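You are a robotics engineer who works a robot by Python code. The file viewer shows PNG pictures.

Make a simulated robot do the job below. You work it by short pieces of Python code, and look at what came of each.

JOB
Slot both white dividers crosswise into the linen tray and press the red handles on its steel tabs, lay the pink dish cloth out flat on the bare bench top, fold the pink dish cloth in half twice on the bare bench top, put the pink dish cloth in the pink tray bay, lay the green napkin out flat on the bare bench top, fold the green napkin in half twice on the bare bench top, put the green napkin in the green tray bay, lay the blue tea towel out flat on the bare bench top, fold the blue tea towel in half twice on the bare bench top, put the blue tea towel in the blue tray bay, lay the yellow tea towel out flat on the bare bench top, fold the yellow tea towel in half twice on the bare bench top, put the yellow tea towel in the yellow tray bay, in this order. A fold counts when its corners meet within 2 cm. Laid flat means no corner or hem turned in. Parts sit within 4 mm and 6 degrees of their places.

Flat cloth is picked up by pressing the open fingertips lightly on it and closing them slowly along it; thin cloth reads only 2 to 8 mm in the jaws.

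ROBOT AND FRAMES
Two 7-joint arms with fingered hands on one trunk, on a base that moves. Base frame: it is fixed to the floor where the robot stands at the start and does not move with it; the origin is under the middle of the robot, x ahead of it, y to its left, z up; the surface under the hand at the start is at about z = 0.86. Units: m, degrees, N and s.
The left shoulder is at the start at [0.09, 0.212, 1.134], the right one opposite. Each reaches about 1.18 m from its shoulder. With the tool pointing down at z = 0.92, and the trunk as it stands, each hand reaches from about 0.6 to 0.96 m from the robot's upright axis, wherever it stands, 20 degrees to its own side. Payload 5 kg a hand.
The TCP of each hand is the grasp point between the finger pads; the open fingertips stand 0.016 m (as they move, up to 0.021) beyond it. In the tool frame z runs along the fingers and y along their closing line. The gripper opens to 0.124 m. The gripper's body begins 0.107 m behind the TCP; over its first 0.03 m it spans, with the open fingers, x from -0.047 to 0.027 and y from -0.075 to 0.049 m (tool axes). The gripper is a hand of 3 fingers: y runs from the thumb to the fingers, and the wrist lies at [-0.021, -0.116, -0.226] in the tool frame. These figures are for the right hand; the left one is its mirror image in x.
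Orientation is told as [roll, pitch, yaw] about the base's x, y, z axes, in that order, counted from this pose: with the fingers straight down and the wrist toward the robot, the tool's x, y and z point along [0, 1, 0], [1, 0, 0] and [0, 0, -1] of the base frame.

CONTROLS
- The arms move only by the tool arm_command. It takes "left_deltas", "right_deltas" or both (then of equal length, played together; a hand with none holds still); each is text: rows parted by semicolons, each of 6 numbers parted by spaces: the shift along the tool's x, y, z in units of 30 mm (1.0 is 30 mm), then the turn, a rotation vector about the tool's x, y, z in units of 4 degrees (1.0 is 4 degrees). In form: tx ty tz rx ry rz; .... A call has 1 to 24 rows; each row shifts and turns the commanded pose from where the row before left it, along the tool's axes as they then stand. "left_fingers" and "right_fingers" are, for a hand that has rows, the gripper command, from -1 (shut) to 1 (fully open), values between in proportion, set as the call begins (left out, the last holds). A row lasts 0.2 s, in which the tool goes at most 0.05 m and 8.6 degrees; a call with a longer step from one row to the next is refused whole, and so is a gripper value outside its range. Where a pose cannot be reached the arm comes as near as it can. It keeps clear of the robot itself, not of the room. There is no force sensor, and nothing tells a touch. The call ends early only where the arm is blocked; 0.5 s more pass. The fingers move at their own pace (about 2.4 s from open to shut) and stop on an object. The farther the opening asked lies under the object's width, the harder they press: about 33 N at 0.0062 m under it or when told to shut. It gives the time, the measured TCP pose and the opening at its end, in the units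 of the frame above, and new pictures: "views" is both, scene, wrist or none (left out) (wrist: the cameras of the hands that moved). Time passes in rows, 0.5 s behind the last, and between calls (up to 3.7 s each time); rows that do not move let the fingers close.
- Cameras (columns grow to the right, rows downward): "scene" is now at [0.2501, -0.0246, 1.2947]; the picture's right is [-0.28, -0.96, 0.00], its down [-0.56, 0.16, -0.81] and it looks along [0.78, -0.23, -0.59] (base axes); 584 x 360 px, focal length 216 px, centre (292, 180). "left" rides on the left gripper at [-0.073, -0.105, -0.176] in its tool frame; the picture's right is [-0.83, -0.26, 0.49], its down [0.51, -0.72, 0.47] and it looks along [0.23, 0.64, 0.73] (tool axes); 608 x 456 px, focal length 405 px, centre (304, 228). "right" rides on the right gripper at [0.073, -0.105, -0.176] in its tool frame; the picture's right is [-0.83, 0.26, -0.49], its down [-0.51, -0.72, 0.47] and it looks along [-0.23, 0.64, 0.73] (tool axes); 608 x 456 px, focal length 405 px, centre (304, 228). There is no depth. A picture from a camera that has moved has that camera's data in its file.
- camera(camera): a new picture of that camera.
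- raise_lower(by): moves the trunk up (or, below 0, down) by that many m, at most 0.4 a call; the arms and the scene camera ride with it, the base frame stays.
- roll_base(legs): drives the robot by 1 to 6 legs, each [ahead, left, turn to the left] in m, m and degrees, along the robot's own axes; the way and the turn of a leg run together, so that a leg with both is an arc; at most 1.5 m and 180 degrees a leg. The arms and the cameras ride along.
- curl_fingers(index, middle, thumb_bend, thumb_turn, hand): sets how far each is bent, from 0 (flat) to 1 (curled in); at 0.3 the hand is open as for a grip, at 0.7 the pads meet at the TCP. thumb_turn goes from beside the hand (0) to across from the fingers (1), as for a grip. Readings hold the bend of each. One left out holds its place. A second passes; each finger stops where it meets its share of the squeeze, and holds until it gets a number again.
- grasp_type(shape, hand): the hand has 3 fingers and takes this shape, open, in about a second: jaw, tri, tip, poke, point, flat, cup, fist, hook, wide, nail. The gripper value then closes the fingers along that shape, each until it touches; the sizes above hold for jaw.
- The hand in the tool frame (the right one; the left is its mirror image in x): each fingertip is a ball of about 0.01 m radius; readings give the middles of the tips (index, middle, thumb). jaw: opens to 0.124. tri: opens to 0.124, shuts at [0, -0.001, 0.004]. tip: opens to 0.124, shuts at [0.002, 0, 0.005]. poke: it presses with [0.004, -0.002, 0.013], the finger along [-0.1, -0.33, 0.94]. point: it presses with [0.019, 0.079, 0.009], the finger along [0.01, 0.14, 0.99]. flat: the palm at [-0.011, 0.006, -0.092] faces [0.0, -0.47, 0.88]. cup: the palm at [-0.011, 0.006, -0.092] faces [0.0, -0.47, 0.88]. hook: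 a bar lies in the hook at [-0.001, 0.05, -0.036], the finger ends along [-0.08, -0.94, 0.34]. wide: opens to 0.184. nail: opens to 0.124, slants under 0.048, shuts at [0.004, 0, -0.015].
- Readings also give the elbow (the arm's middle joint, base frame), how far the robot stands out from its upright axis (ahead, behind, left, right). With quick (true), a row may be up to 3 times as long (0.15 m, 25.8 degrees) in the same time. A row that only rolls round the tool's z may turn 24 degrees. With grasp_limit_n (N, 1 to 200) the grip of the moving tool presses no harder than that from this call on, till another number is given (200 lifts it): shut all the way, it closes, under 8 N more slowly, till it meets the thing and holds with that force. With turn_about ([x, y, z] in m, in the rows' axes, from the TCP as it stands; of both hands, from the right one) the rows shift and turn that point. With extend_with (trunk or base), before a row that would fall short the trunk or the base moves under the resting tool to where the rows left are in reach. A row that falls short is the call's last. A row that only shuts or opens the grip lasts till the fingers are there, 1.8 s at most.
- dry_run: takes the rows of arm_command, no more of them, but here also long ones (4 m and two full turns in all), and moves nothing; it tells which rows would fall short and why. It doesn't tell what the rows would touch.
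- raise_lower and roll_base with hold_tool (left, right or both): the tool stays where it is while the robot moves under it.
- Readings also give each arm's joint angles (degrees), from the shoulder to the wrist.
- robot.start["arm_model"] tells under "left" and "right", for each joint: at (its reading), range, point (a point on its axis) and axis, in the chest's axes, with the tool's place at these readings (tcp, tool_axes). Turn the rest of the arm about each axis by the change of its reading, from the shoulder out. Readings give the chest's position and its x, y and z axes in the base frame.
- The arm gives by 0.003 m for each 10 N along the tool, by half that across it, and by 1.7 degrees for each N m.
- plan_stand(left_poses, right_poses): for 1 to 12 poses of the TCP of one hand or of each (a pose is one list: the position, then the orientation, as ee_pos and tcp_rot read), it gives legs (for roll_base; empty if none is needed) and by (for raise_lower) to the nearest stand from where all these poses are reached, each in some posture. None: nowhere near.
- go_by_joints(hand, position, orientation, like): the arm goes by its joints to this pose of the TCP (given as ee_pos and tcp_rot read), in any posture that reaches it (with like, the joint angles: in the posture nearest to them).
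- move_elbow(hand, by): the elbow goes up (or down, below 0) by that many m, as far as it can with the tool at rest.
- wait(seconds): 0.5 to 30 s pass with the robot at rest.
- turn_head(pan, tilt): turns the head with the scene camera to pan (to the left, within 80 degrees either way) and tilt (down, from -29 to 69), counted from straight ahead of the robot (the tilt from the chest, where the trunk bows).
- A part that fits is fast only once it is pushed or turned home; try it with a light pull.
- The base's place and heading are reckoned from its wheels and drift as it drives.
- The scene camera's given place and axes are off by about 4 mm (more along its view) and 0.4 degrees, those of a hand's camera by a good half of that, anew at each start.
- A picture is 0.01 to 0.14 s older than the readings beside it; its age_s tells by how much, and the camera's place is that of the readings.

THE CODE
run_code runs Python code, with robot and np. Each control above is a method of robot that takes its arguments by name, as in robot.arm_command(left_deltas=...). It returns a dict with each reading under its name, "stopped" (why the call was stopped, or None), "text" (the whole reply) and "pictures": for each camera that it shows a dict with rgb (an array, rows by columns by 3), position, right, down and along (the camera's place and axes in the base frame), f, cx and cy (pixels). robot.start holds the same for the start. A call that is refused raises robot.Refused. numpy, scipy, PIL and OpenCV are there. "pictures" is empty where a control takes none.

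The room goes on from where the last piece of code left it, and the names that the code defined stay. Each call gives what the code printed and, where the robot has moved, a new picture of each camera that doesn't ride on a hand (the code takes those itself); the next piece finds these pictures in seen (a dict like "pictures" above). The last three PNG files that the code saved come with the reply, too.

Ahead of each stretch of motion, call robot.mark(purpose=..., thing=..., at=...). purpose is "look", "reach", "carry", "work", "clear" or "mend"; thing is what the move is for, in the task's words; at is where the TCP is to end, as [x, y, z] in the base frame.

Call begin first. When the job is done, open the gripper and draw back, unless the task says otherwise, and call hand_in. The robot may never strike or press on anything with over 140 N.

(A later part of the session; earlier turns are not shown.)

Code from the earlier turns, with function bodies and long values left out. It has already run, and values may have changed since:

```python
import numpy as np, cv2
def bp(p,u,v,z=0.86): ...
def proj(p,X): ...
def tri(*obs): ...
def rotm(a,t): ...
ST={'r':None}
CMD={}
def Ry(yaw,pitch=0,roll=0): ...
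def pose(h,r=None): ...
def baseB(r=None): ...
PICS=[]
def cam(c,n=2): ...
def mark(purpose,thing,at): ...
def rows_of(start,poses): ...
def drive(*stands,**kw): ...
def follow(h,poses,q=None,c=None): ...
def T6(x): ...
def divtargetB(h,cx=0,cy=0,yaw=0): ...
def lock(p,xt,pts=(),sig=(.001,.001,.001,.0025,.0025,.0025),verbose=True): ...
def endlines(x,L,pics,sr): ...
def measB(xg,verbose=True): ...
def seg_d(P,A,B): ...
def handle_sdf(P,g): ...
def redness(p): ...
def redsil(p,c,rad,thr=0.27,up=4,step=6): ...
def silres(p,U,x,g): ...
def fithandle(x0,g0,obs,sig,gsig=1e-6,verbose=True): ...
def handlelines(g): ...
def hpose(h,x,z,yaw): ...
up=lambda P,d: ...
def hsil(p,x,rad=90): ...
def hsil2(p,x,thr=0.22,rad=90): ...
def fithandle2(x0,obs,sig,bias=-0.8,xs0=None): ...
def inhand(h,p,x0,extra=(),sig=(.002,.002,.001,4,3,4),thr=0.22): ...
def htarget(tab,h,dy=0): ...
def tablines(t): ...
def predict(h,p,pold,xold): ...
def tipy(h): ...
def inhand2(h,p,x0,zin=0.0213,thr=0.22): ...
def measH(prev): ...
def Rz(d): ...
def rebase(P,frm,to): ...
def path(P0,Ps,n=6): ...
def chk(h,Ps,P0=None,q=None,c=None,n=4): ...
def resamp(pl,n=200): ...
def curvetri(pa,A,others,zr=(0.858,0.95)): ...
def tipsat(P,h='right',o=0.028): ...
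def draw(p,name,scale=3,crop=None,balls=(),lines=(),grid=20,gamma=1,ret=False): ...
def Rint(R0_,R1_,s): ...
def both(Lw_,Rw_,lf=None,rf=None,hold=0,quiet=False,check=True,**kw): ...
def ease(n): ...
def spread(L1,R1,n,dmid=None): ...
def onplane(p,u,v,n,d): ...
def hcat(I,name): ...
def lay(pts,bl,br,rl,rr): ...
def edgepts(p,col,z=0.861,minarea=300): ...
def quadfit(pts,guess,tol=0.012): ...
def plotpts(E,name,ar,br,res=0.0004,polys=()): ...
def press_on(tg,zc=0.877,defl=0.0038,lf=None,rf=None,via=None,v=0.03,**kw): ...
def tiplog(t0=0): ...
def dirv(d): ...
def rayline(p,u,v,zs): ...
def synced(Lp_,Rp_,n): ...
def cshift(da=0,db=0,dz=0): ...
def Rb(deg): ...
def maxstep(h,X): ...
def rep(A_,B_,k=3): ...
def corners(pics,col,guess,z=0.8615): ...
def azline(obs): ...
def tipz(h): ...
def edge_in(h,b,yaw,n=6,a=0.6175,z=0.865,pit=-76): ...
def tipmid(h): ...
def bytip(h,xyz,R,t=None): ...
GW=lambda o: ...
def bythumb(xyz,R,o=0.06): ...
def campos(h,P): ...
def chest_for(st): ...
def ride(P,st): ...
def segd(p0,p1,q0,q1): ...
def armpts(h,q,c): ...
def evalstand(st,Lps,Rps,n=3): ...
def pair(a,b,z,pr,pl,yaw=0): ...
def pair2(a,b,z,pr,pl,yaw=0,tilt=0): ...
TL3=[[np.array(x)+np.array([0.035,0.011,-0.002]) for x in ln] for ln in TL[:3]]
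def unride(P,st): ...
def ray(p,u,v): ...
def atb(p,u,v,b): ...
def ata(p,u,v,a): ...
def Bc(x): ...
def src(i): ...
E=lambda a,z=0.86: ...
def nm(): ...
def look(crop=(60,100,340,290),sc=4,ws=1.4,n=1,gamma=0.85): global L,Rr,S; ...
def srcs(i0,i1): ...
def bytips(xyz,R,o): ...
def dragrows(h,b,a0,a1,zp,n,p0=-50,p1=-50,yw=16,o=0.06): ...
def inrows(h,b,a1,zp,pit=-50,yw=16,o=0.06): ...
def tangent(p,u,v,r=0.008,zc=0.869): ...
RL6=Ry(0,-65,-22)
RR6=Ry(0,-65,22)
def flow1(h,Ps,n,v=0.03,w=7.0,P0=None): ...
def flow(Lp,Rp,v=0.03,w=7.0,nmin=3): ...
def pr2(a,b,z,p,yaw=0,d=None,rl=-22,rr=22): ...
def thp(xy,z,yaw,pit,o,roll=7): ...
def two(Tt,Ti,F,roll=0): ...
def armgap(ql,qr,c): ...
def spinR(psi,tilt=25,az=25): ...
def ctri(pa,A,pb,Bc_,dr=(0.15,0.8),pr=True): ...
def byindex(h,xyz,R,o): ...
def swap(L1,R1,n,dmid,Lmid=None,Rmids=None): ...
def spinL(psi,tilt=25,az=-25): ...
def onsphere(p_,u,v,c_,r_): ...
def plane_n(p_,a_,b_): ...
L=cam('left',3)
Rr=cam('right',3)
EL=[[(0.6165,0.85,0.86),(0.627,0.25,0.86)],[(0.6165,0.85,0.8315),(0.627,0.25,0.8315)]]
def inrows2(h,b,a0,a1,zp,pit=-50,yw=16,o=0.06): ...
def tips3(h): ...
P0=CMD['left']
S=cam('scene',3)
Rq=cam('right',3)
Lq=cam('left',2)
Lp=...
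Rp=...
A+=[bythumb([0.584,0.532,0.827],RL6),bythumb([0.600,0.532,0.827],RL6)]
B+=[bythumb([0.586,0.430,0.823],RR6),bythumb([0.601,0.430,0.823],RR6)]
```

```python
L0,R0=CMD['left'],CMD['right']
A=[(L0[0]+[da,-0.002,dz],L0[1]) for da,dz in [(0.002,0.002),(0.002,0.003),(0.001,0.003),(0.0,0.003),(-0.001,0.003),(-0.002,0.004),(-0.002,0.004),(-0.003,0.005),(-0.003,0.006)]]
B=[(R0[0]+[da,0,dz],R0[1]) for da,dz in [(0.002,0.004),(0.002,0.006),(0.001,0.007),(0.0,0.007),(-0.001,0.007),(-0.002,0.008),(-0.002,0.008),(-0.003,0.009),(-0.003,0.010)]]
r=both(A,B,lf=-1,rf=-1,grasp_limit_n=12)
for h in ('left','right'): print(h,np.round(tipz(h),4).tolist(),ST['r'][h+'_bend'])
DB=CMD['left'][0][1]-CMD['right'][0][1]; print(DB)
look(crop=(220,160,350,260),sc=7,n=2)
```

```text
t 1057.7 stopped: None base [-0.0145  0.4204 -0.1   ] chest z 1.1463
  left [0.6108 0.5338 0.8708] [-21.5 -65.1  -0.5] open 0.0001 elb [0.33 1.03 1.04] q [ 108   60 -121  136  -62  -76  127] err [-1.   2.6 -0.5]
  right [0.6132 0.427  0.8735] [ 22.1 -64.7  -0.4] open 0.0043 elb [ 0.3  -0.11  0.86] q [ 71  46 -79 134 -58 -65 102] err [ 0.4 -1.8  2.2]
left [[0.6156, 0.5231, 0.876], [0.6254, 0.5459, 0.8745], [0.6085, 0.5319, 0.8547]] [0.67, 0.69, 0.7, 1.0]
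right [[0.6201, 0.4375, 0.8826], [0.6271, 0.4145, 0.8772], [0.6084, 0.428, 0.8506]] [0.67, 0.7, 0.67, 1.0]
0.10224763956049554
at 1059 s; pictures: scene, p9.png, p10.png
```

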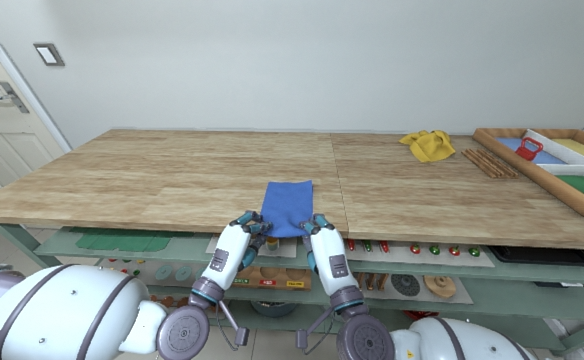

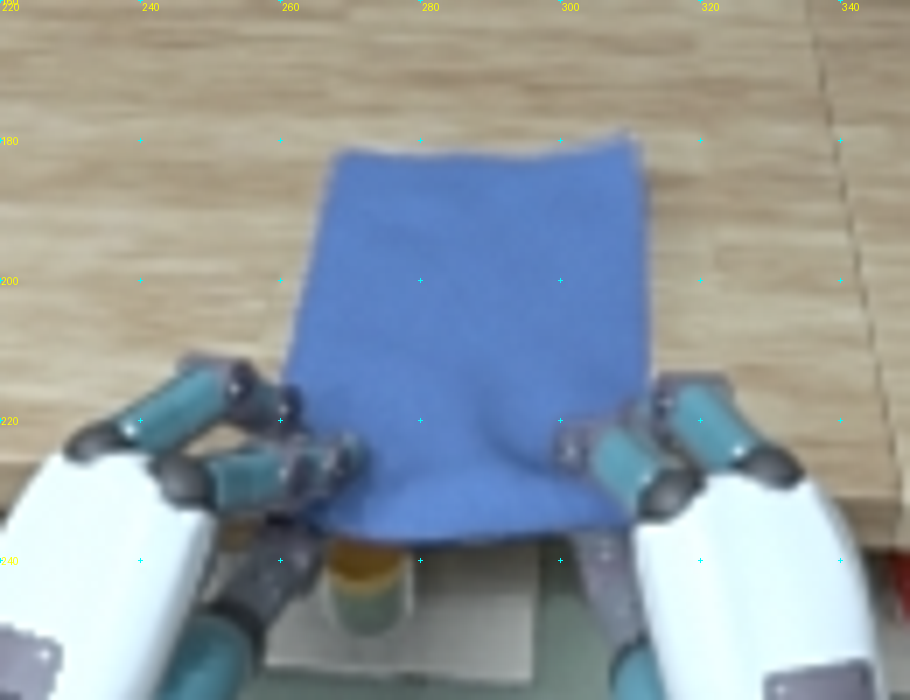

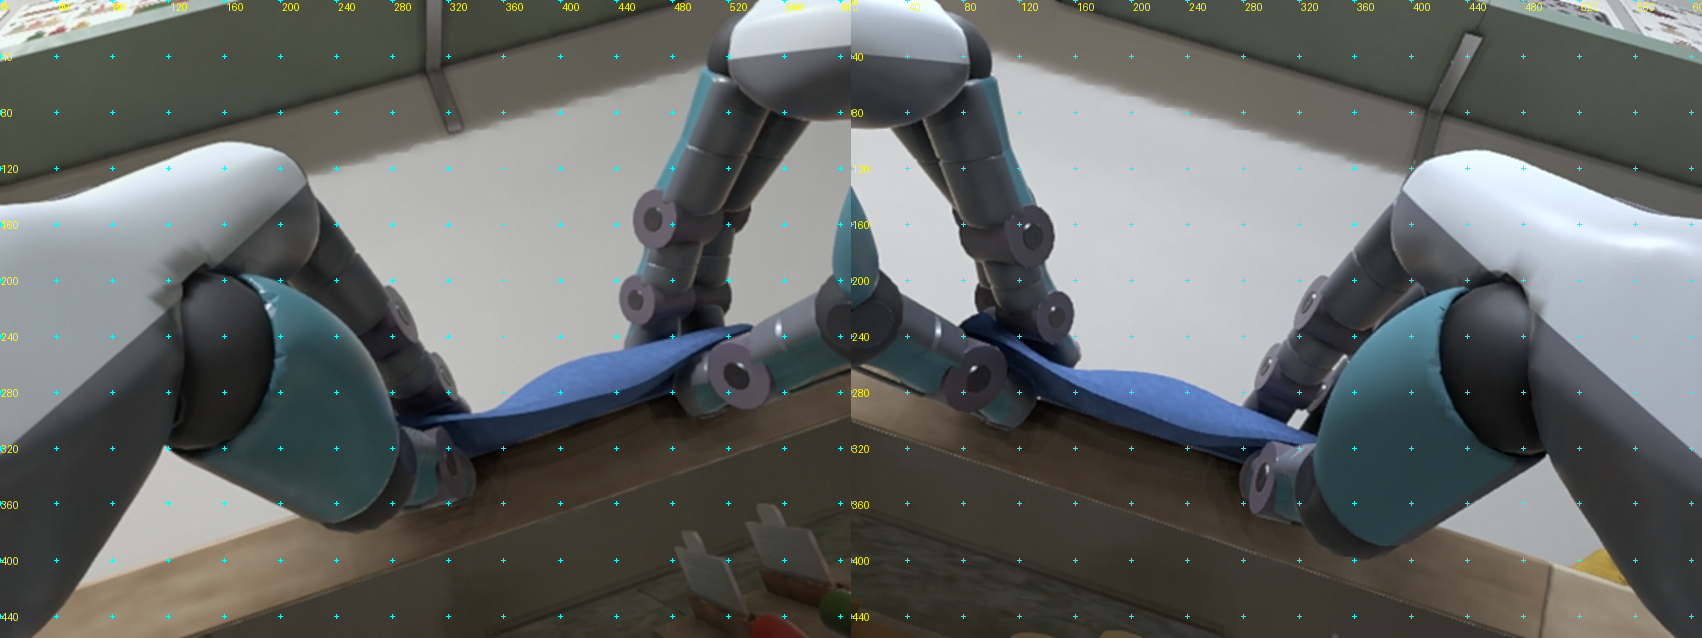

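```python
print('cabinet handle end',tri((L,326,95),(Rr,393,131)))
bm=(CMD['left'][0][1]+CMD['right'][0][1])/2
Ws=[pr2(0.622,bm,0.905,-63),pr2(0.655,bm,0.95,-58),pr2(0.685,bm,1.02,-42),pr2(0.705,bm,1.12,-30),pr2(0.715,bm-0.01,1.24,-27)]
A,B=flow([w[0] for w in Ws],[w[1] for w in Ws],v=0.028); print(len(A)); rep(A,B,20)
oL,oR=follow('left',A),follow('right',B)
qL,qR=oL[-1][0],oR[-1][0]
def evalstand2(st,Lps,Rps,P0L,P0R,qL,qR,n=4):
    c=chest_for(st); res={}
    for h,Ps,P0,q in (('left',Lps,P0L,qL),('right',Rps,P0R,qR)):
        ps=path(ride(P0,st),Ps,n); res[h]=follow(h,ps,q,c)
    e=max(x[1] for h in res for x in res[h]); eb=min(x[2][1] for x in res['right']); ez=min(x[2][2] for h in res for x in res[h]); dm=9
    for xl,xr in zip(res['left'],res['right']):
        L_=armpts('left',xl[0],c); R_=armpts('right',xr[0],c)
        dm=min(dm,min(segd(L_[i],L_[i+1],R_[j],R_[j+1]) for i in (0,1) for j in (0,1)))
    return round(float(e),3),round(float(eb),3),round(float(ez),3),round(float(dm),3),np.round(res['left'][-1][0]).astype(int).tolist(),np.round(res['right'][-1][0]).astype(int).tolist()
bb=-0.423
WB=[pr2(0.88,bb,1.13,-25),pr2(0.94,bb,1.08,-15),pr2(1.02,bb,1.01,-3),pr2(1.10,bb,0.95,9),pr2(1.155,bb,0.919,19)]
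for st in [(0.26,0.0,-25),(0.28,-0.05,-25),(0.25,-0.10,-20),(0.22,-0.15,-15),(0.28,-0.10,-25),(0.30,0.0,-30),(0.24,-0.05,-25),(0.22,-0.10,-20),(0.25,-0.15,-20),(0.2,-0.2,-12)]:
    print(st,evalstand2(st,[w[0] for w in WB],[w[1] for w in WB],A[-1],B[-1],qL,qR),np.round(ride(B[-1],st)[0],2))
print({k:v for k,v in ST['r'].items() if 'stand' in k or 'out' in k or 'extent' in k})
```

```text
cabinet handle end (array([1.0703, 0.37  , 1.2703]), [array([1. , 2.7]), array([ 0.7, -2.9])])
18
left step (np.float64(0.027), np.float64(5.5)) [[109, 61, -120, 137, -59, -75, 127], [165, 56, -106, 123, 61, -52, 87]] e 0.0
right step (np.float64(0.027), np.float64(5.5)) [[72, 46, -78, 134, -56, -65, 101], [120, 37, -53, 122, 47, -85, 75]] e 0.0
(0.26, 0.0, -25) (0.002, -0.7, 1.052, 0.29, [132, 25, -104, 69, 89, -59, 82], [122, 2, -64, 11, 87, -80, -8]) [ 0.92 -0.31  1.24]
(0.28, -0.05, -25) (0.0, -0.75, 1.046, 0.308, [135, 32, -107, 79, 88, -58, 85], [116, 12, -65, 40, 85, -80, 10]) [ 0.94 -0.36  1.24]
(0.25, -0.1, -20) (0.0, -0.795, 1.044, 0.309, [134, 29, -106, 74, 91, -57, 78], [116, 15, -64, 43, 83, -79, 14]) [ 0.94 -0.35  1.24]
(0.22, -0.15, -15) (0.0, -0.833, 1.043, 0.31, [133, 25, -106, 67, 95, -57, 69], [115, 17, -62, 44, 81, -79, 18]) [ 0.92 -0.34  1.24]
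(0.28, -0.1, -25) (0.0, -0.795, 1.043, 0.308, [137, 37, -109, 84, 88, -57, 84], [115, 12, -65, 47, 83, -79, 16]) [ 0.94 -0.41  1.24]
(0.3, 0.0, -30) (0.0, -0.7, 1.05, 0.304, [135, 35, -107, 81, 85, -59, 90], [119, 6, -66, 30, 87, -80, 2]) [ 0.93 -0.36  1.24]
(0.24, -0.05, -25) (0.004, -0.743, 1.051, 0.297, [133, 30, -106, 71, 91, -58, 79], [122, -1, -64, 13, 86, -78, -4]) [ 0.9  -0.36  1.24]
(0.22, -0.1, -20) (0.0, -0.788, 1.048, 0.308, [133, 27, -106, 67, 93, -58, 72], [119, 7, -63, 27, 83, -78, 6]) [ 0.91 -0.35  1.24]
(0.25, -0.15, -20) (0.0, -0.836, 1.042, 0.309, [136, 34, -109, 78, 92, -56, 76], [115, 14, -64, 48, 81, -79, 20]) [ 0.94 -0.4   1.24]
(0.2, -0.2, -12) (0.0, -0.867, 1.043, 0.31, [133, 23, -106, 64, 98, -57, 63], [115, 17, -62, 44, 79, -78, 21]) [ 0.91 -0.35  1.24]
{"left joints allow a turn about the tool's z of": [110.0, -120.0], "right joints allow a turn about the tool's z of": [150.0, -300.0], 'stands out': [0.655, 0.289, 0.697, 0.615]}
at 1059 s; pictures: none, as the robot has not moved
```

```python
for u,v in [(230,122),(380,78),(520,38)]: print('L wall/cab',np.round(ata(L,u,v,1.27),3))
zc=ata(L,380,78,1.27)[2]
print('front edge',[np.round(bp(L,u,v,zc),3).tolist() for u,v in [(0,132),(300,48),(430,12)]])
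import re
for i in range(1,490):
    try: s=src_(i) if 'src_' in globals() else None
    except Exception: s=None
    if s is None: break
import linecache
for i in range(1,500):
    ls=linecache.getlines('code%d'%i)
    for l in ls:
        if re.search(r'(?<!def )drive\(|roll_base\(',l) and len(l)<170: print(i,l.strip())
```

```text
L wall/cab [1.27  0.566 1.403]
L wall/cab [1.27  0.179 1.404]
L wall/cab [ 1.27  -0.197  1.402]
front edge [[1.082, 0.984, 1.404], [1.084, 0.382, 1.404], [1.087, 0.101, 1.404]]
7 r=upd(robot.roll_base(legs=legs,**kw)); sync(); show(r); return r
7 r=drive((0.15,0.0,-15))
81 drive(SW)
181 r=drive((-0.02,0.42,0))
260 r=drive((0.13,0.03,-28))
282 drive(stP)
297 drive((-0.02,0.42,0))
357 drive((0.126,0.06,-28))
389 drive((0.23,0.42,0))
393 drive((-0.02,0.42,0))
at 1059 s; pictures: none, as the robot has not moved
```

```python
so=np.array([p['state']['stands out'] for p in PICS if p.get('state') and 'stands out' in p['state']]); print(so.min(0),len(so))
# which earlier pictures could have seen the floor just ahead of the base?
cand=[]
for p in PICS:
    st=p.get('state')
    if not st or 'rgb' not in p: continue
    b=baseB(st); Rm=rotm(np.array([0,0,1.]),np.radians(b[2])); n=0
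    for x,y in [(0.3,0),(0.3,0.25),(0.3,-0.25),(0.2,0.3),(0.2,-0.3)]:
        X=np.array([b[0],b[1],0])+Rm@np.array([x,y,0.2]); d=(X-p['position'])@p['along']
        if d>0.05:
            u,v=np.array(proj(p,X)).ravel()[:2]; H_,W_=p['rgb'].shape[:2]
            n+= (0<u<W_ and 0<v<H_)
    if n: cand.append((p['id'],p['cam'],n))
print(cand[:60],len(PICS))
```

```text
[0.655 0.288 0.318 0.334] 795
[(9, 'right', np.int64(1)), (12, 'right', np.int64(1)), (14, 'right', np.int64(1)), (16, 'right', np.int64(1)), (19, 'right', np.int64(3)), (40, 'right', np.int64(1)), (366, 'right', np.int64(3)), (367, 'left', np.int64(4)), (369, 'right', np.int64(3)), (370, 'left', np.int64(3)), (372, 'right', np.int64(3)), (373, 'left', np.int64(4)), (636, 'right', np.int64(3)), (655, 'left', np.int64(5)), (657, 'left', np.int64(5)), (663, 'left', np.int64(3))] 795
at 1059 s; pictures: none, as the robot has not moved
```

```python
ims=[]
for i in (655,367,366,636):
    p=PICS[i]; b=baseB(p['state']); Rm=rotm(np.array([0,0,1.]),np.radians(b[2]))
    T=lambda x,y,z=0.0: np.array([b[0],b[1],0])+Rm@np.array([x,y,z])
    ln=[]
    for x in (0.2,0.3,0.4): ln.append([T(x,y) for y in np.linspace(-0.33,0.33,7)])
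    for y in (-0.33,0,0.33): ln.append([T(x,y) for x in np.linspace(0.0,0.4,5)])
    ims.append(draw(p,None,scale=1.4,grid=40,lines=ln,gamma=0.7,ret=True))
hcat(ims[:2],nm()); hcat(ims[2:],nm())
```

```text
at 1059 s; pictures: p11.png, p12.png
```

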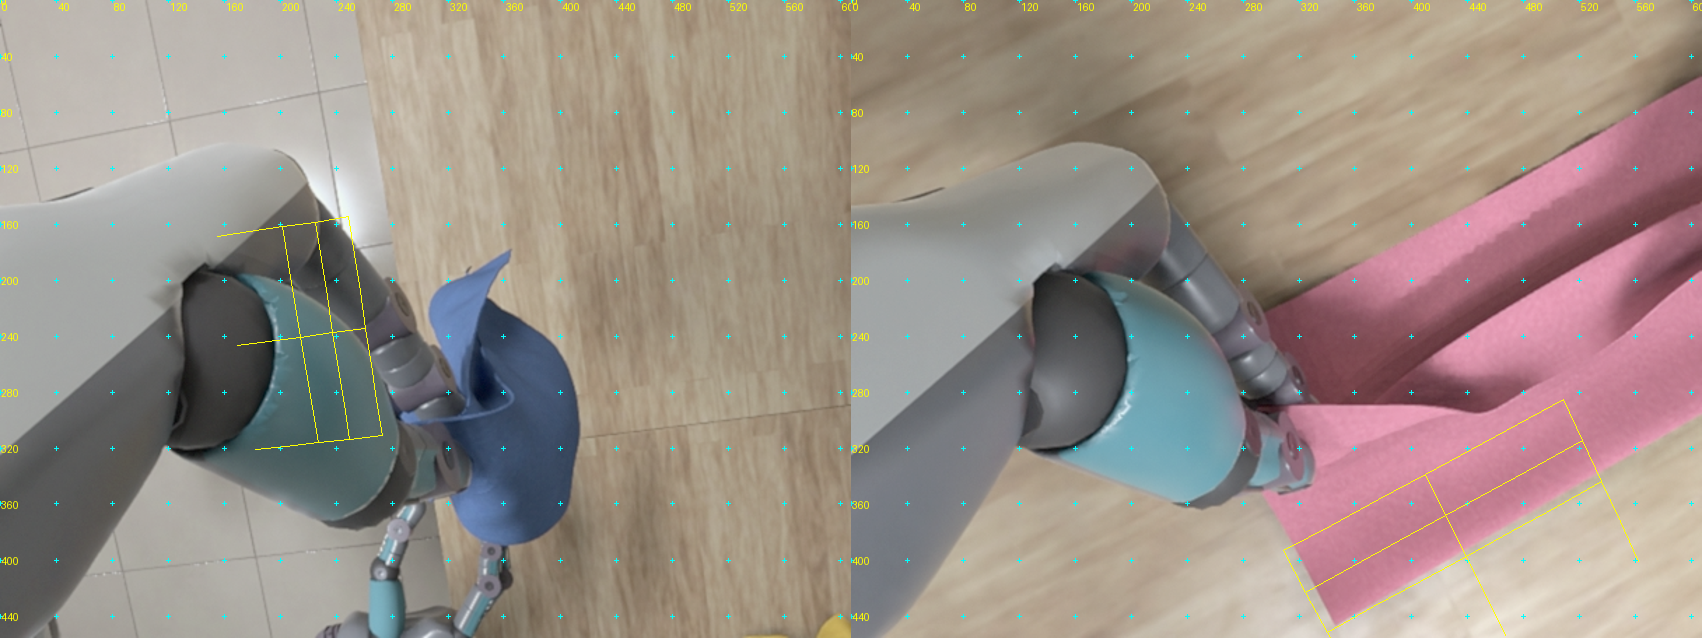

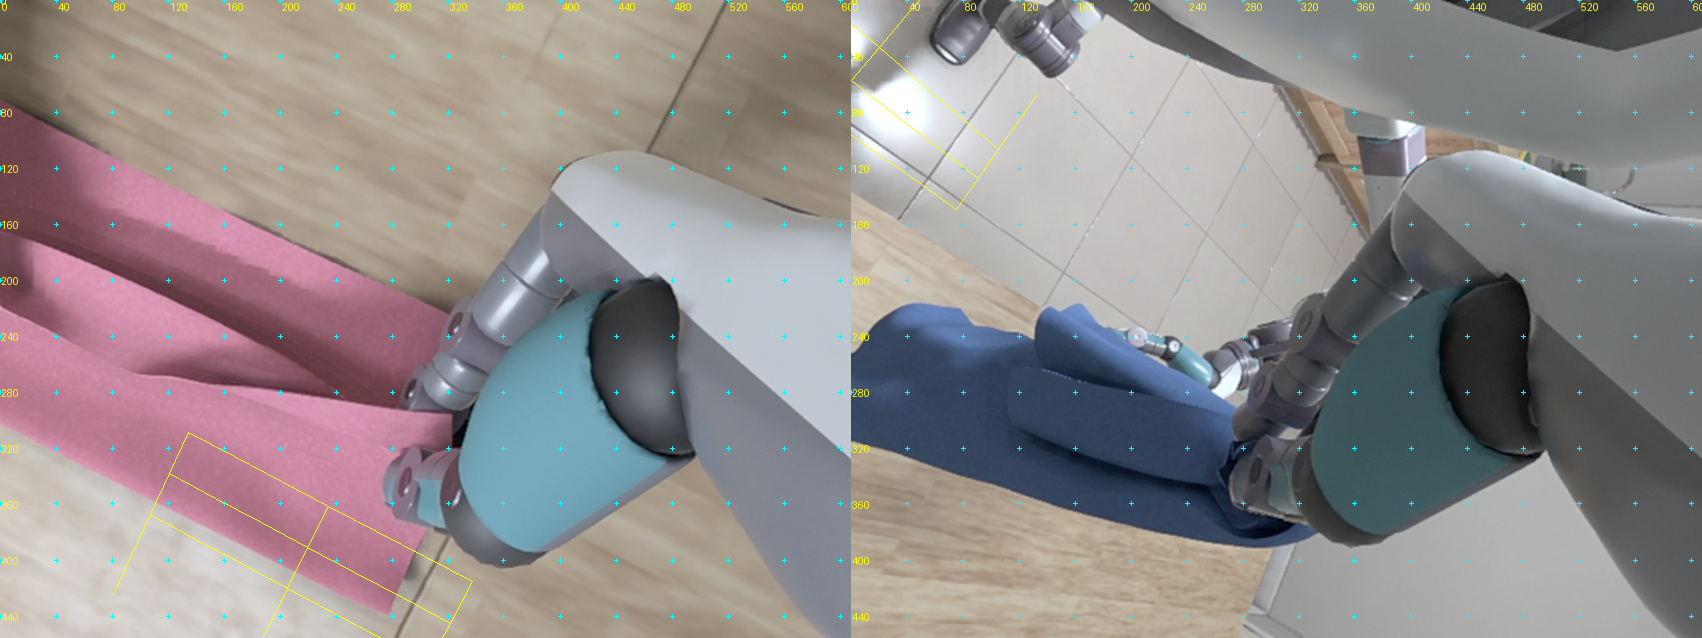

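```python
Ws=[pr2(0.622,bm,0.905,-63),pr2(0.655,bm,0.95,-58),pr2(0.685,bm,1.02,-42),pr2(0.70,bm-0.01,1.115,-31),pr2(0.695,bm-0.11,1.205,-27,4),pr2(0.685,0.22,1.24,-26,10)]
A,B=flow([w[0] for w in Ws],[w[1] for w in Ws],v=0.03); print(len(A)); rep(A,B,6)
oL,oR=follow('left',A),follow('right',B); qL,qR=oL[-1][0],oR[-1][0]
WB=[pr2(0.89,bb,1.16,-25),pr2(0.93,bb,1.088,-19),pr2(0.99,bb,1.025,-9),pr2(1.06,bb,0.968,2),pr2(1.12,bb,0.935,12),pr2(1.157,bb,0.919,19)]
for st in [(0.24,-0.02,-8),(0.25,0.0,-10),(0.26,0.0,-12),(0.25,-0.02,-5),(0.26,0.02,-12),(0.27,0.03,-12),(0.25,-0.02,-10)]:
    print(st,evalstand2(st,[w[0] for w in WB],[w[1] for w in WB],A[-1],B[-1],qL,qR),np.round(ride(B[-1],st)[0],2))
print('leg foot',np.round(bp(S,115,322,0.0),3))
print(robot.dry_run(left_deltas=rows_of(CMD['left'],A[:24]),right_deltas=rows_of(CMD['right'],B[:24]))['text'][:300])
```

```text
23
left step (np.float64(0.031), np.float64(5.6)) [[109, 61, -120, 137, -59, -75, 127], [131, 64, -112, 140, -12, -59, 117], [157, 54, -106, 131, 44, -58, 101], [162, 32, -100, 123, 56, -72, 112], [163, 22, -99, 117, 58, -77, 116]] e 0.0
right step (np.float64(0.031), np.float64(5.6)) [[72, 46, -78, 134, -56, -65, 101], [91, 44, -68, 137, -8, -71, 87], [112, 45, -54, 130, 42, -77, 76], [113, 62, -44, 123, 69, -66, 55], [110, 69, -41, 118, 81, -61, 43]] e 0.0
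(0.24, -0.02, -8) (0.0, -0.722, 1.049, 0.309, [128, -1, -98, 46, 93, -61, 67], [114, 33, -60, 45, 84, -81, 10]) [ 0.91 -0.37  1.24]
(0.25, 0.0, -10) (0.0, -0.704, 1.049, 0.308, [128, 1, -99, 49, 92, -61, 70], [114, 32, -60, 42, 85, -82, 7]) [ 0.9  -0.37  1.24]
(0.26, 0.0, -12) (0.0, -0.705, 1.048, 0.308, [129, 5, -100, 54, 91, -61, 73], [114, 30, -61, 44, 85, -82, 8]) [ 0.9  -0.39  1.24]
(0.25, -0.02, -5) (0.0, -0.719, 1.051, 0.311, [128, -5, -98, 45, 93, -61, 66], [111, 40, -58, 51, 84, -82, 12]) [ 0.93 -0.33  1.24]
(0.26, 0.02, -12) (0.0, -0.686, 1.049, 0.306, [129, 3, -99, 51, 91, -61, 72], [115, 30, -61, 40, 85, -82, 5]) [ 0.9  -0.37  1.24]
(0.27, 0.03, -12) (0.0, -0.676, 1.05, 0.307, [129, 2, -99, 52, 90, -61, 74], [114, 32, -60, 42, 86, -82, 5]) [ 0.91 -0.36  1.24]
(0.25, -0.02, -10) (0.0, -0.724, 1.048, 0.31, [129, 4, -99, 52, 92, -61, 71], [114, 32, -60, 46, 84, -81, 10]) [ 0.9  -0.39  1.24]
leg foot [0.656 1.432 0.   ]
every row is in reach
left fingertips at the last pose, as now bent (base frame): [[0.728, 0.077, 1.241], [0.735, 0.099, 1.234], [0.711, 0.086, 1.229]]
right fingertips at the last pose, as now bent (base frame): [[0.723, -0.009, 1.244], [0.722, -0.031, 1.234], [0.702, -0.016, 1.232]]
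at 1059 s; pictures: scene
```

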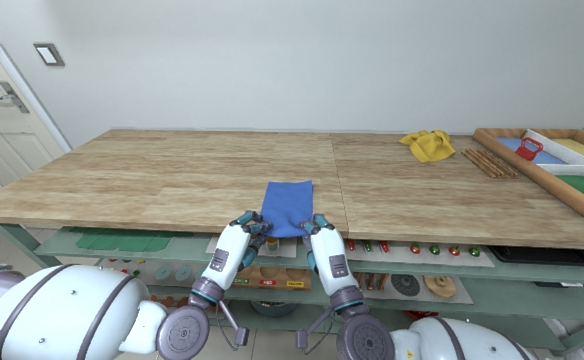

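```python
mark('carry','blue tea towel',[1.157,-0.475,0.919])
r=both(A,B)
look(crop=(200,20,460,240),sc=4,n=2)
```

```text
t 1063.7 stopped: None base [-0.0146  0.4202 -0.1   ] chest z 1.1433
  left [0.6751 0.2712 1.2407] [-21.9 -26.    9.9] open 0.0001 elb [0.48 0.78 1.35] q [152  23 -87 117  54 -86 110] err [-1.   0.8  0.7]
  right [0.6948 0.1686 1.2414] [ 21.9 -25.9   9.8] open 0.0004 elb [ 0.27 -0.22  1.12] q [111  69 -42 118  81 -62  43] err [ 1.  -1.1  1.4]
at 1066 s; pictures: scene, p13.png, p14.png
```

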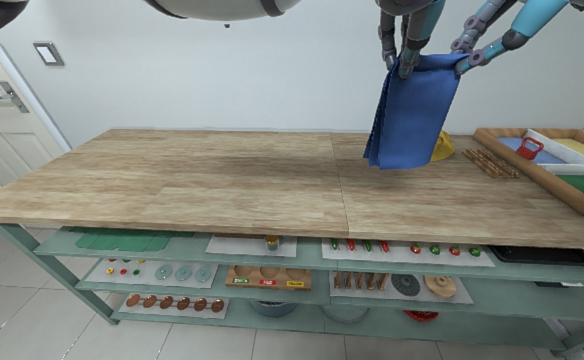

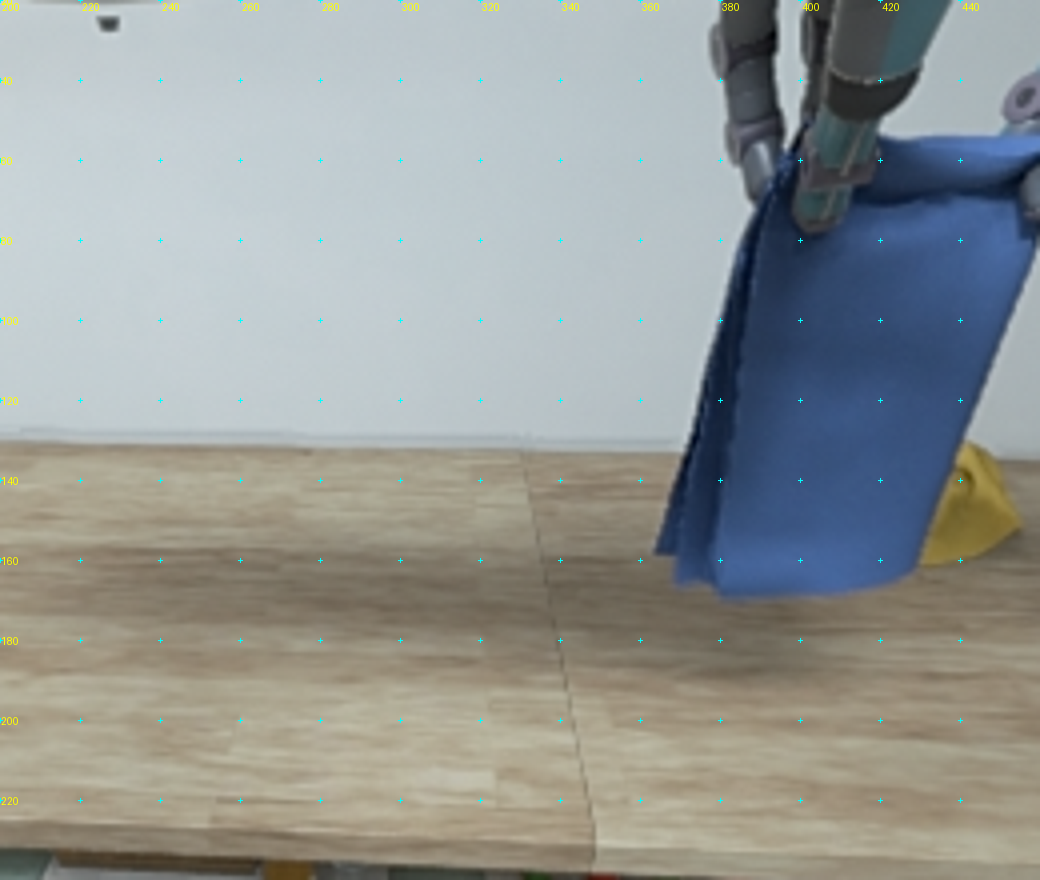

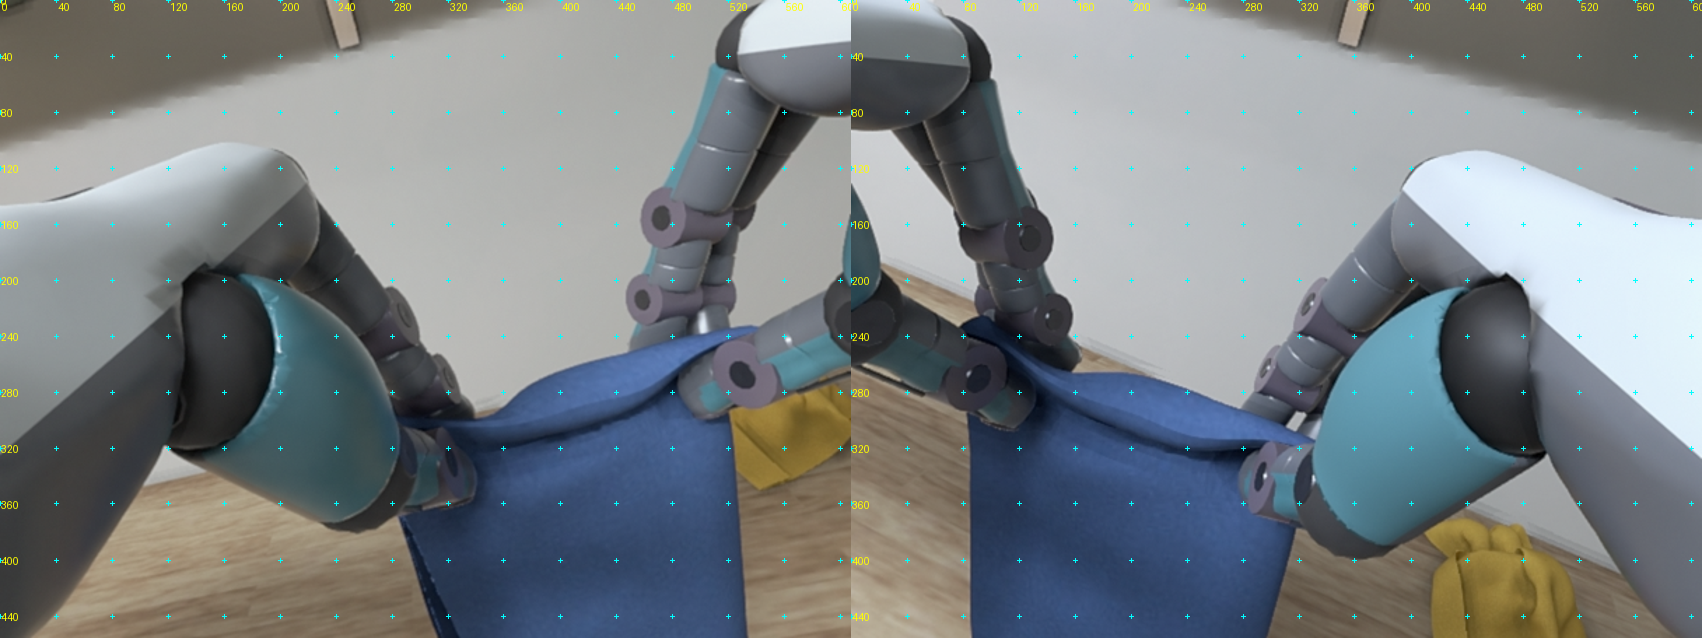

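```python
S3=cam('scene',5)
draw(S3,nm(),scale=9,crop=(350,45,480,180),grid=10,gamma=0.7)
pL,RL0=pose('left'); nrm=np.array([-np.sin(np.radians(10)),np.cos(np.radians(10)),0]); fw=np.array([np.cos(np.radians(10)),np.sin(np.radians(10)),0])
def onplane(p,u,v,X0,n):
    d=ray(p,u,v); t=((X0-p['position'])@n)/(d@n); return p['position']+t*d
for off in (0.02,):
    for u,v in [(364,158.5),(369,166),(380,169.5)]:
        X=onplane(S3,u,v,pL+nrm*off,nrm); print(off,(u,v),np.round((X-pL)@fw,3),np.round(X[2]-pL[2],3))
```

```text
0.02 (364, 158.5) 0.027 -0.208
0.02 (369, 166) -0.004 -0.209
0.02 (380, 169.5) -0.051 -0.187
at 1066 s; pictures: p15.png
```

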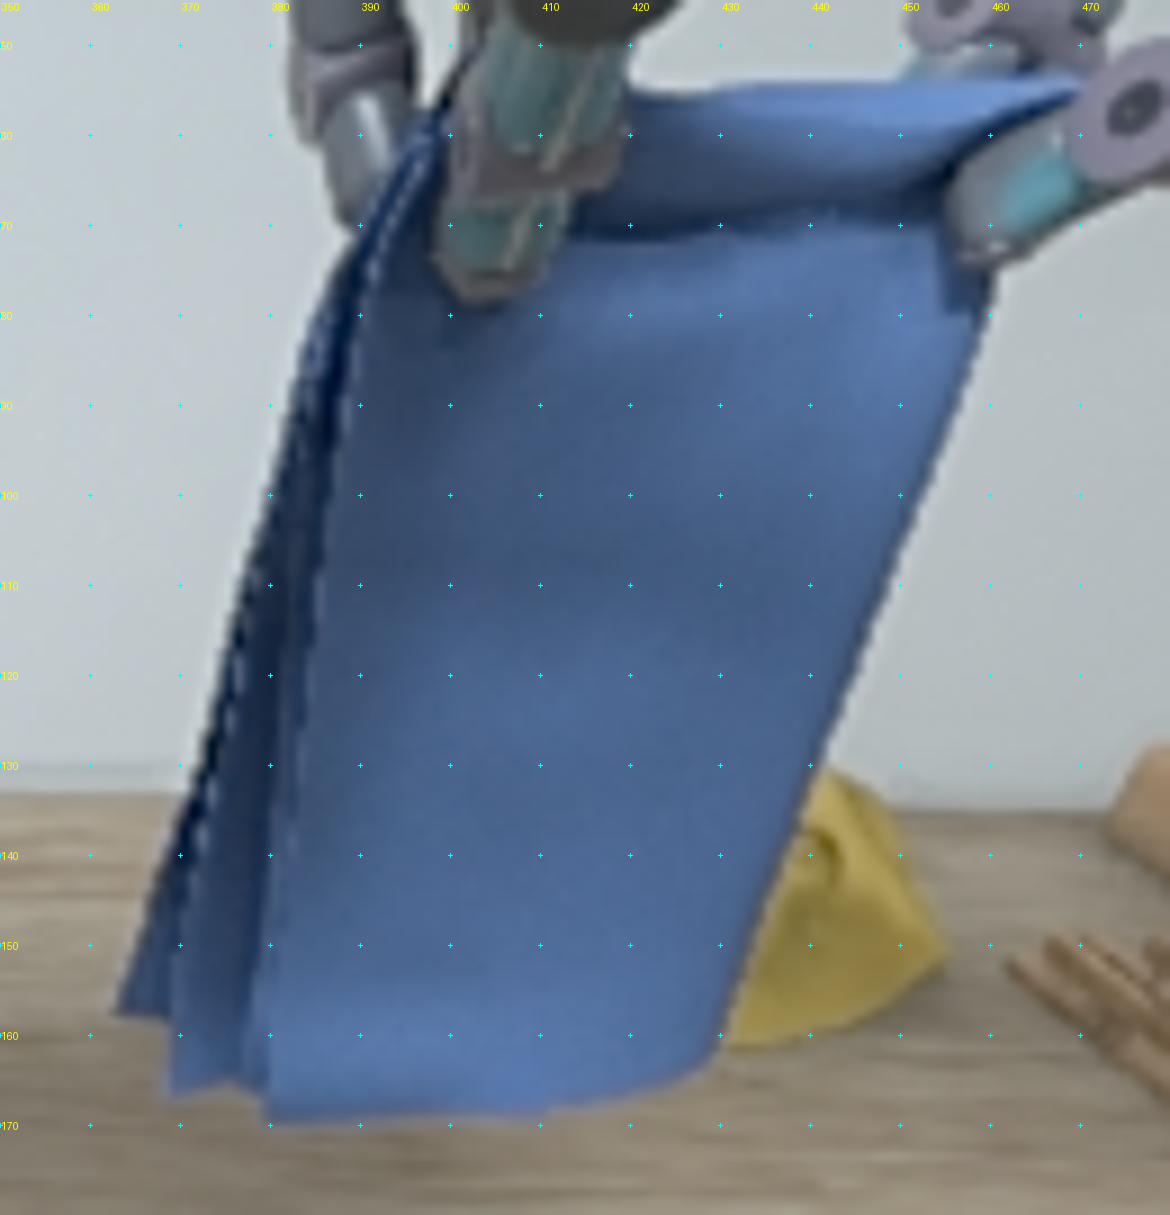

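```python
r=drive((0.255,0.015,-11))
S=cam('scene',3); L=cam('left',2); Rr=cam('right',2)
draw(S,nm(),scale=4.5,crop=(260,40,560,260),grid=20,lines=TL3)
hcat([draw(L,None,scale=1.4,grid=40,lines=TL3,ret=True),draw(Rr,None,scale=1.4,grid=40,lines=TL3,ret=True)],nm())
```

```text
t 1070.1 stopped: None base [ 0.251   0.0215 -9.6   ] chest z 1.1441
  left [ 0.9055 -0.2396  1.2407] [-22.  -26.    0.2] open 0.0001 elb [0.8  0.3  1.35] q [152  23 -87 117  54 -86 110] err [0. 0. 0.]
  right [ 0.9064 -0.3455  1.2412] [ 21.7 -25.9   0.3] open 0.0004 elb [ 0.42 -0.67  1.12] q [111  69 -42 118  81 -62  43] err [0. 0. 0.]
at 1072 s; pictures: scene, p16.png, p17.png
```

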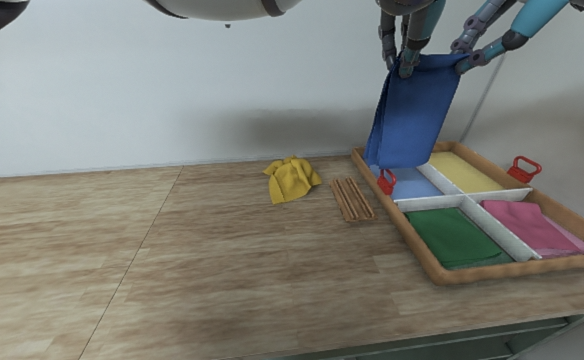

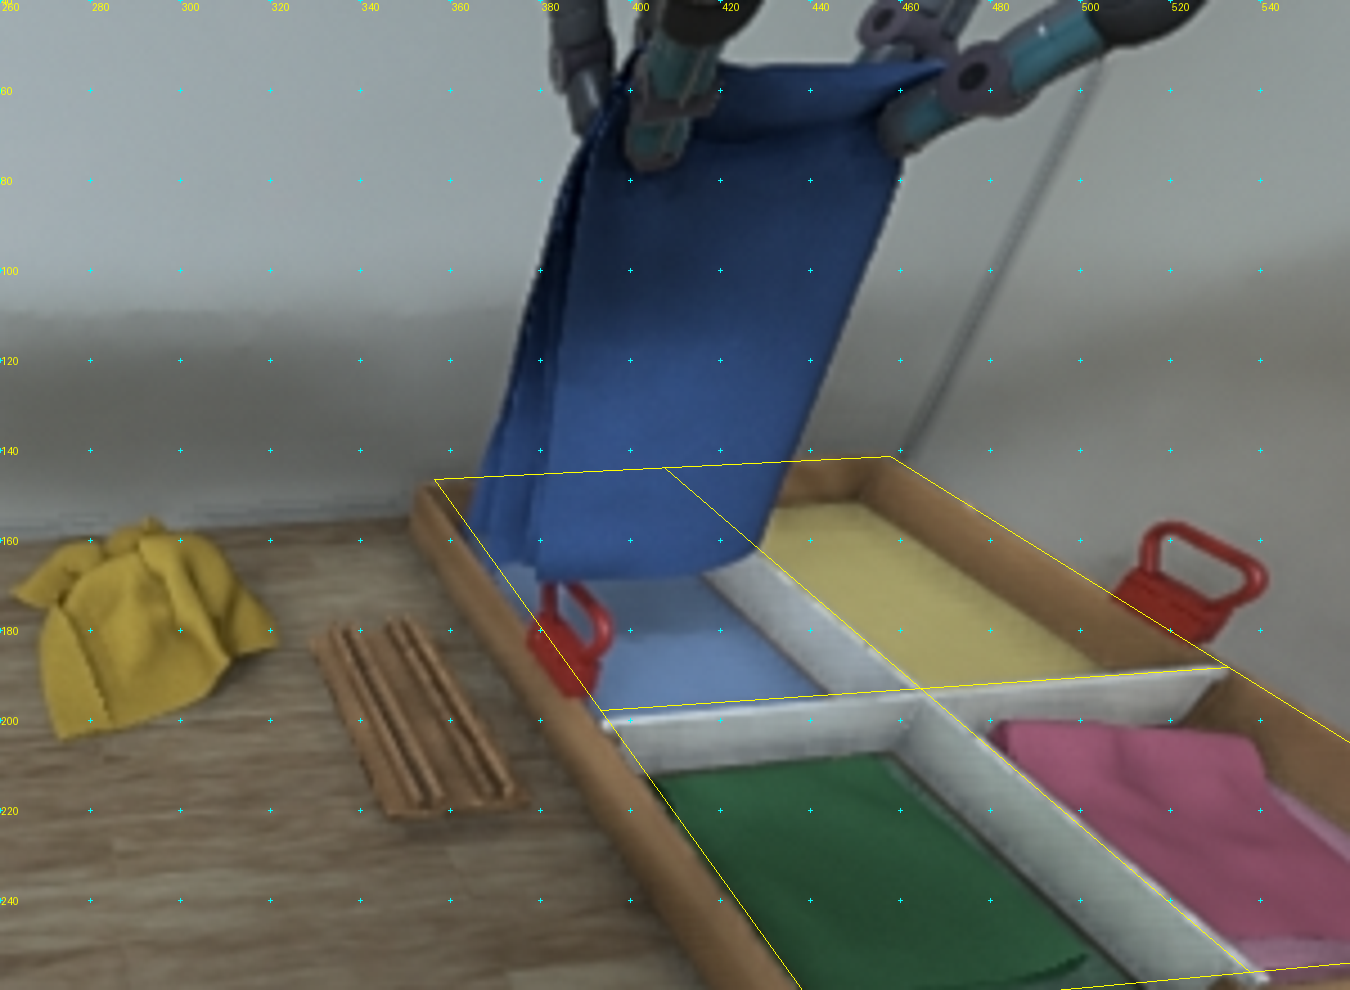

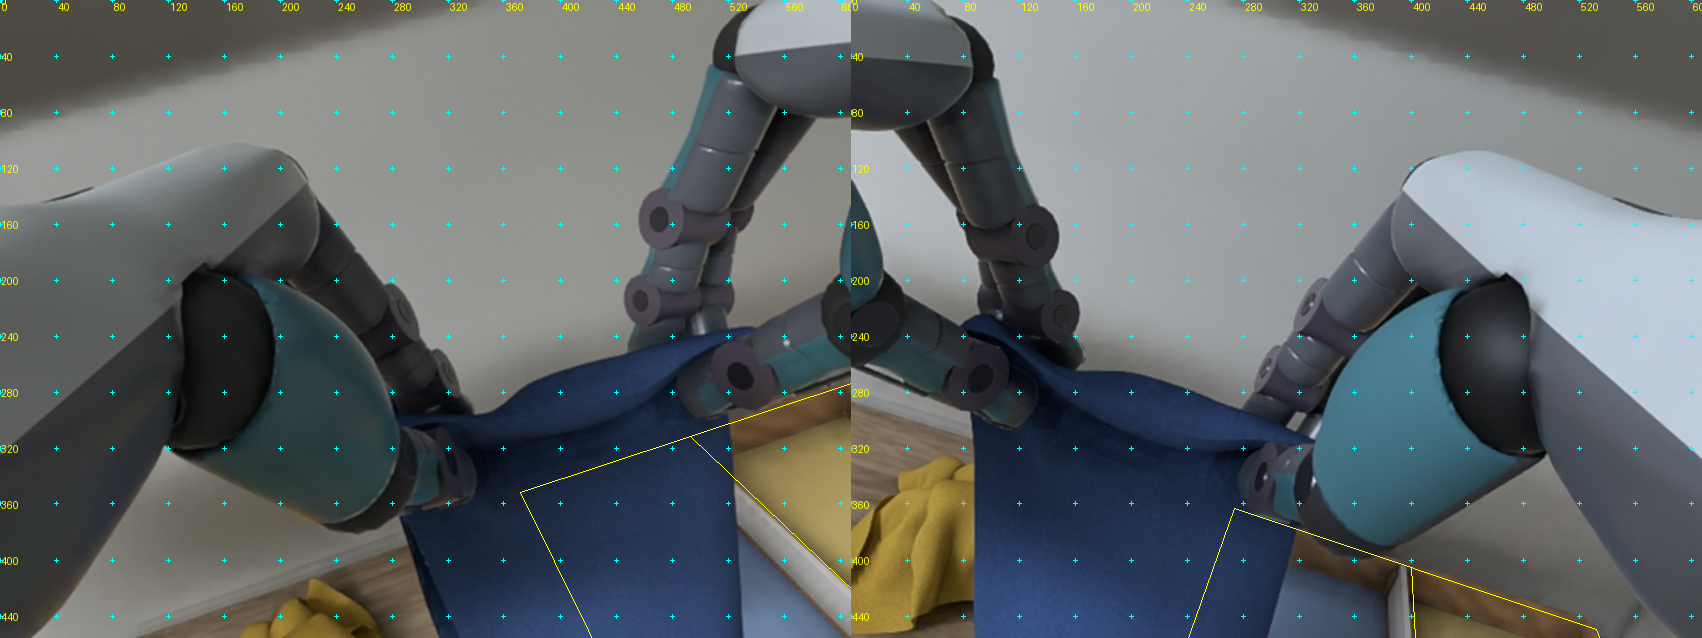

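```python
print('cross divider',[np.round(bp(S,u,v,0.91),4)[:2].tolist() for u,v in [(395,200.3),(430,197.3),(466,194.3),(531,189.5)]])
print('long divider',[np.round(bp(S,u,v,0.91),4)[:2].tolist() for u,v in [(432,165),(466,194.3),(539,256.5)]])
print('floor far corner yellow',np.round(bp(S,452,152,0.867),4),'far wall from R',np.round(bp(Rr,345,413,0.867),4))
print('room wall',[np.round(bp(S,u,v,0.86),4)[:2].tolist() for u,v in [(262,159.5),(345,155.3),(100,172)]], np.round(bp(L,100,455,0.86),4),np.round(bp(L,285,390,0.86),4))
DB=0.104; bb=-0.424
Ws=[pr2(0.902,-0.36,1.228,-26),pr2(0.897,-0.415,1.185,-25),pr2(0.905,bb,1.132,-23),pr2(0.936,bb,1.075,-17),pr2(0.992,bb,1.015,-8),pr2(1.058,bb,0.96,3),pr2(1.112,bb,0.926,12),pr2(1.147,bb,0.908,17)]
A,B=flow([w[0] for w in Ws],[w[1] for w in Ws],v=0.024); print(len(A)); rep(A,B,5)
print(min(x[2][1] for x in follow('right',B)), min(x[2][2] for x in follow('right',B)))
print([np.round((P[0]+Q_[0])/2,3).tolist() for P,Q_ in zip(A,B)])
```

```text
cross divider [[0.9116, -0.3213], [0.9137, -0.421], [0.9157, -0.5263], [0.9168, -0.7221]]
long divider [[1.0679, -0.526], [0.9157, -0.5263], [0.7188, -0.5283]]
floor far corner yellow [ 1.2152 -0.723   0.867 ] far wall from R [ 1.2142 -0.4519  0.867 ]
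room wall [[1.2493, 0.0434], [1.247, -0.2908], [1.2224, 0.633]] [1.2447 0.142  0.86  ] [ 1.2535 -0.1698  0.86  ]
27
left step (np.float64(0.025), np.float64(3.0)) [[152, 21, -87, 116, 53, -87, 110], [151, 12, -89, 109, 51, -87, 113], [145, 7, -93, 106, 47, -85, 117], [136, 9, -95, 96, 51, -74, 111], [129, 7, -94, 77, 64, -65, 95], [124, 1, -90, 54, 78, -64, 75], [124, -1, -89, 49, 79, -64, 72]] e 0.0002
right step (np.float64(0.024), np.float64(3.0)) [[111, 70, -41, 117, 82, -61, 41], [105, 77, -40, 113, 91, -55, 30], [97, 81, -44, 111, 95, -47, 22], [98, 68, -49, 99, 89, -58, 21], [105, 53, -55, 77, 87, -70, 16], [111, 38, -59, 50, 86, -79, 8], [113, 35, -60, 45, 86, -80, 6]] e 0.0002
-0.6799987967901135 1.0496025805485165
[[0.905, -0.303, 1.24], [0.905, -0.316, 1.238], [0.904, -0.33, 1.236], [0.903, -0.346, 1.232], [0.902, -0.364, 1.226], [0.9, -0.382, 1.218], [0.898, -0.399, 1.205], [0.897, -0.413, 1.189], [0.898, -0.421, 1.168], [0.902, -0.424, 1.145], [0.909, -0.424, 1.122], [0.919, -0.424, 1.1], [0.933, -0.424, 1.08], [0.948, -0.424, 1.06], [0.964, -0.424, 1.042], [0.981, -0.424, 1.025], [0.999, -0.424, 1.009], [1.016, -0.424, 0.993], [1.033, -0.424, 0.979], [1.05, -0.424, 0.966], [1.067, -0.424, 0.954], [1.083, -0.424, 0.943], [1.098, -0.424, 0.934], [1.113, -0.424, 0.926], [1.126, -0.424, 0.919], [1.137, -0.424, 0.913], [1.147, -0.424, 0.908]]
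at 1072 s; pictures: none, as the robot has not moved
```

```python
Ws=[pr2(0.899,-0.36,1.228,-26),pr2(0.892,-0.415,1.185,-25),pr2(0.899,bb,1.132,-23),pr2(0.929,bb,1.075,-17),pr2(0.985,bb,1.015,-8),pr2(1.051,bb,0.96,3),pr2(1.105,bb,0.926,12),pr2(1.139,bb,0.909,17)]
A,B=flow([w[0] for w in Ws],[w[1] for w in Ws],v=0.027); print(len(A)); rep(A,B,8)
mark('carry','blue tea towel',B[-1][0])
r=both(A,B)
S=cam('scene',3); L=cam('left',2); Rr=cam('right',2)
draw(S,nm(),scale=7,crop=(330,90,500,230),grid=20,gamma=0.75)
hcat([draw(L,None,scale=1.4,grid=40,gamma=0.7,ret=True),draw(Rr,None,scale=1.4,grid=40,gamma=0.7,ret=True)],nm())
```

```text
24
left step (np.float64(0.027), np.float64(3.3)) [[152, 21, -87, 116, 53, -87, 110], [146, 7, -92, 107, 48, -86, 117], [132, 9, -95, 86, 58, -68, 103], [124, 0, -90, 52, 79, -64, 74]] e 0.0002
right step (np.float64(0.027), np.float64(3.3)) [[111, 70, -41, 117, 82, -61, 41], [98, 83, -43, 112, 96, -47, 22], [102, 60, -52, 87, 88, -66, 19], [112, 37, -59, 48, 86, -80, 7]] e 0.0
t 1076.9 stopped: None base [ 0.251   0.0215 -9.6   ] chest z 1.1439
  left [ 1.1403 -0.3702  0.9083] [-21.9  17.2  -0.3] open 0.0001 elb [0.84 0.1  1.13] q [123   0 -88  51  78 -65  73] err [ 1.3  1.8 -0.7]
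  right [ 1.1396 -0.4747  0.9091] [22.1 17.   0.2] open 0.0003 elb [ 0.66 -0.52  1.07] q [112  36 -59  48  85 -80   7] err [0.6 1.3 0.1]
at 1077 s; pictures: scene, p18.png, p19.png
```

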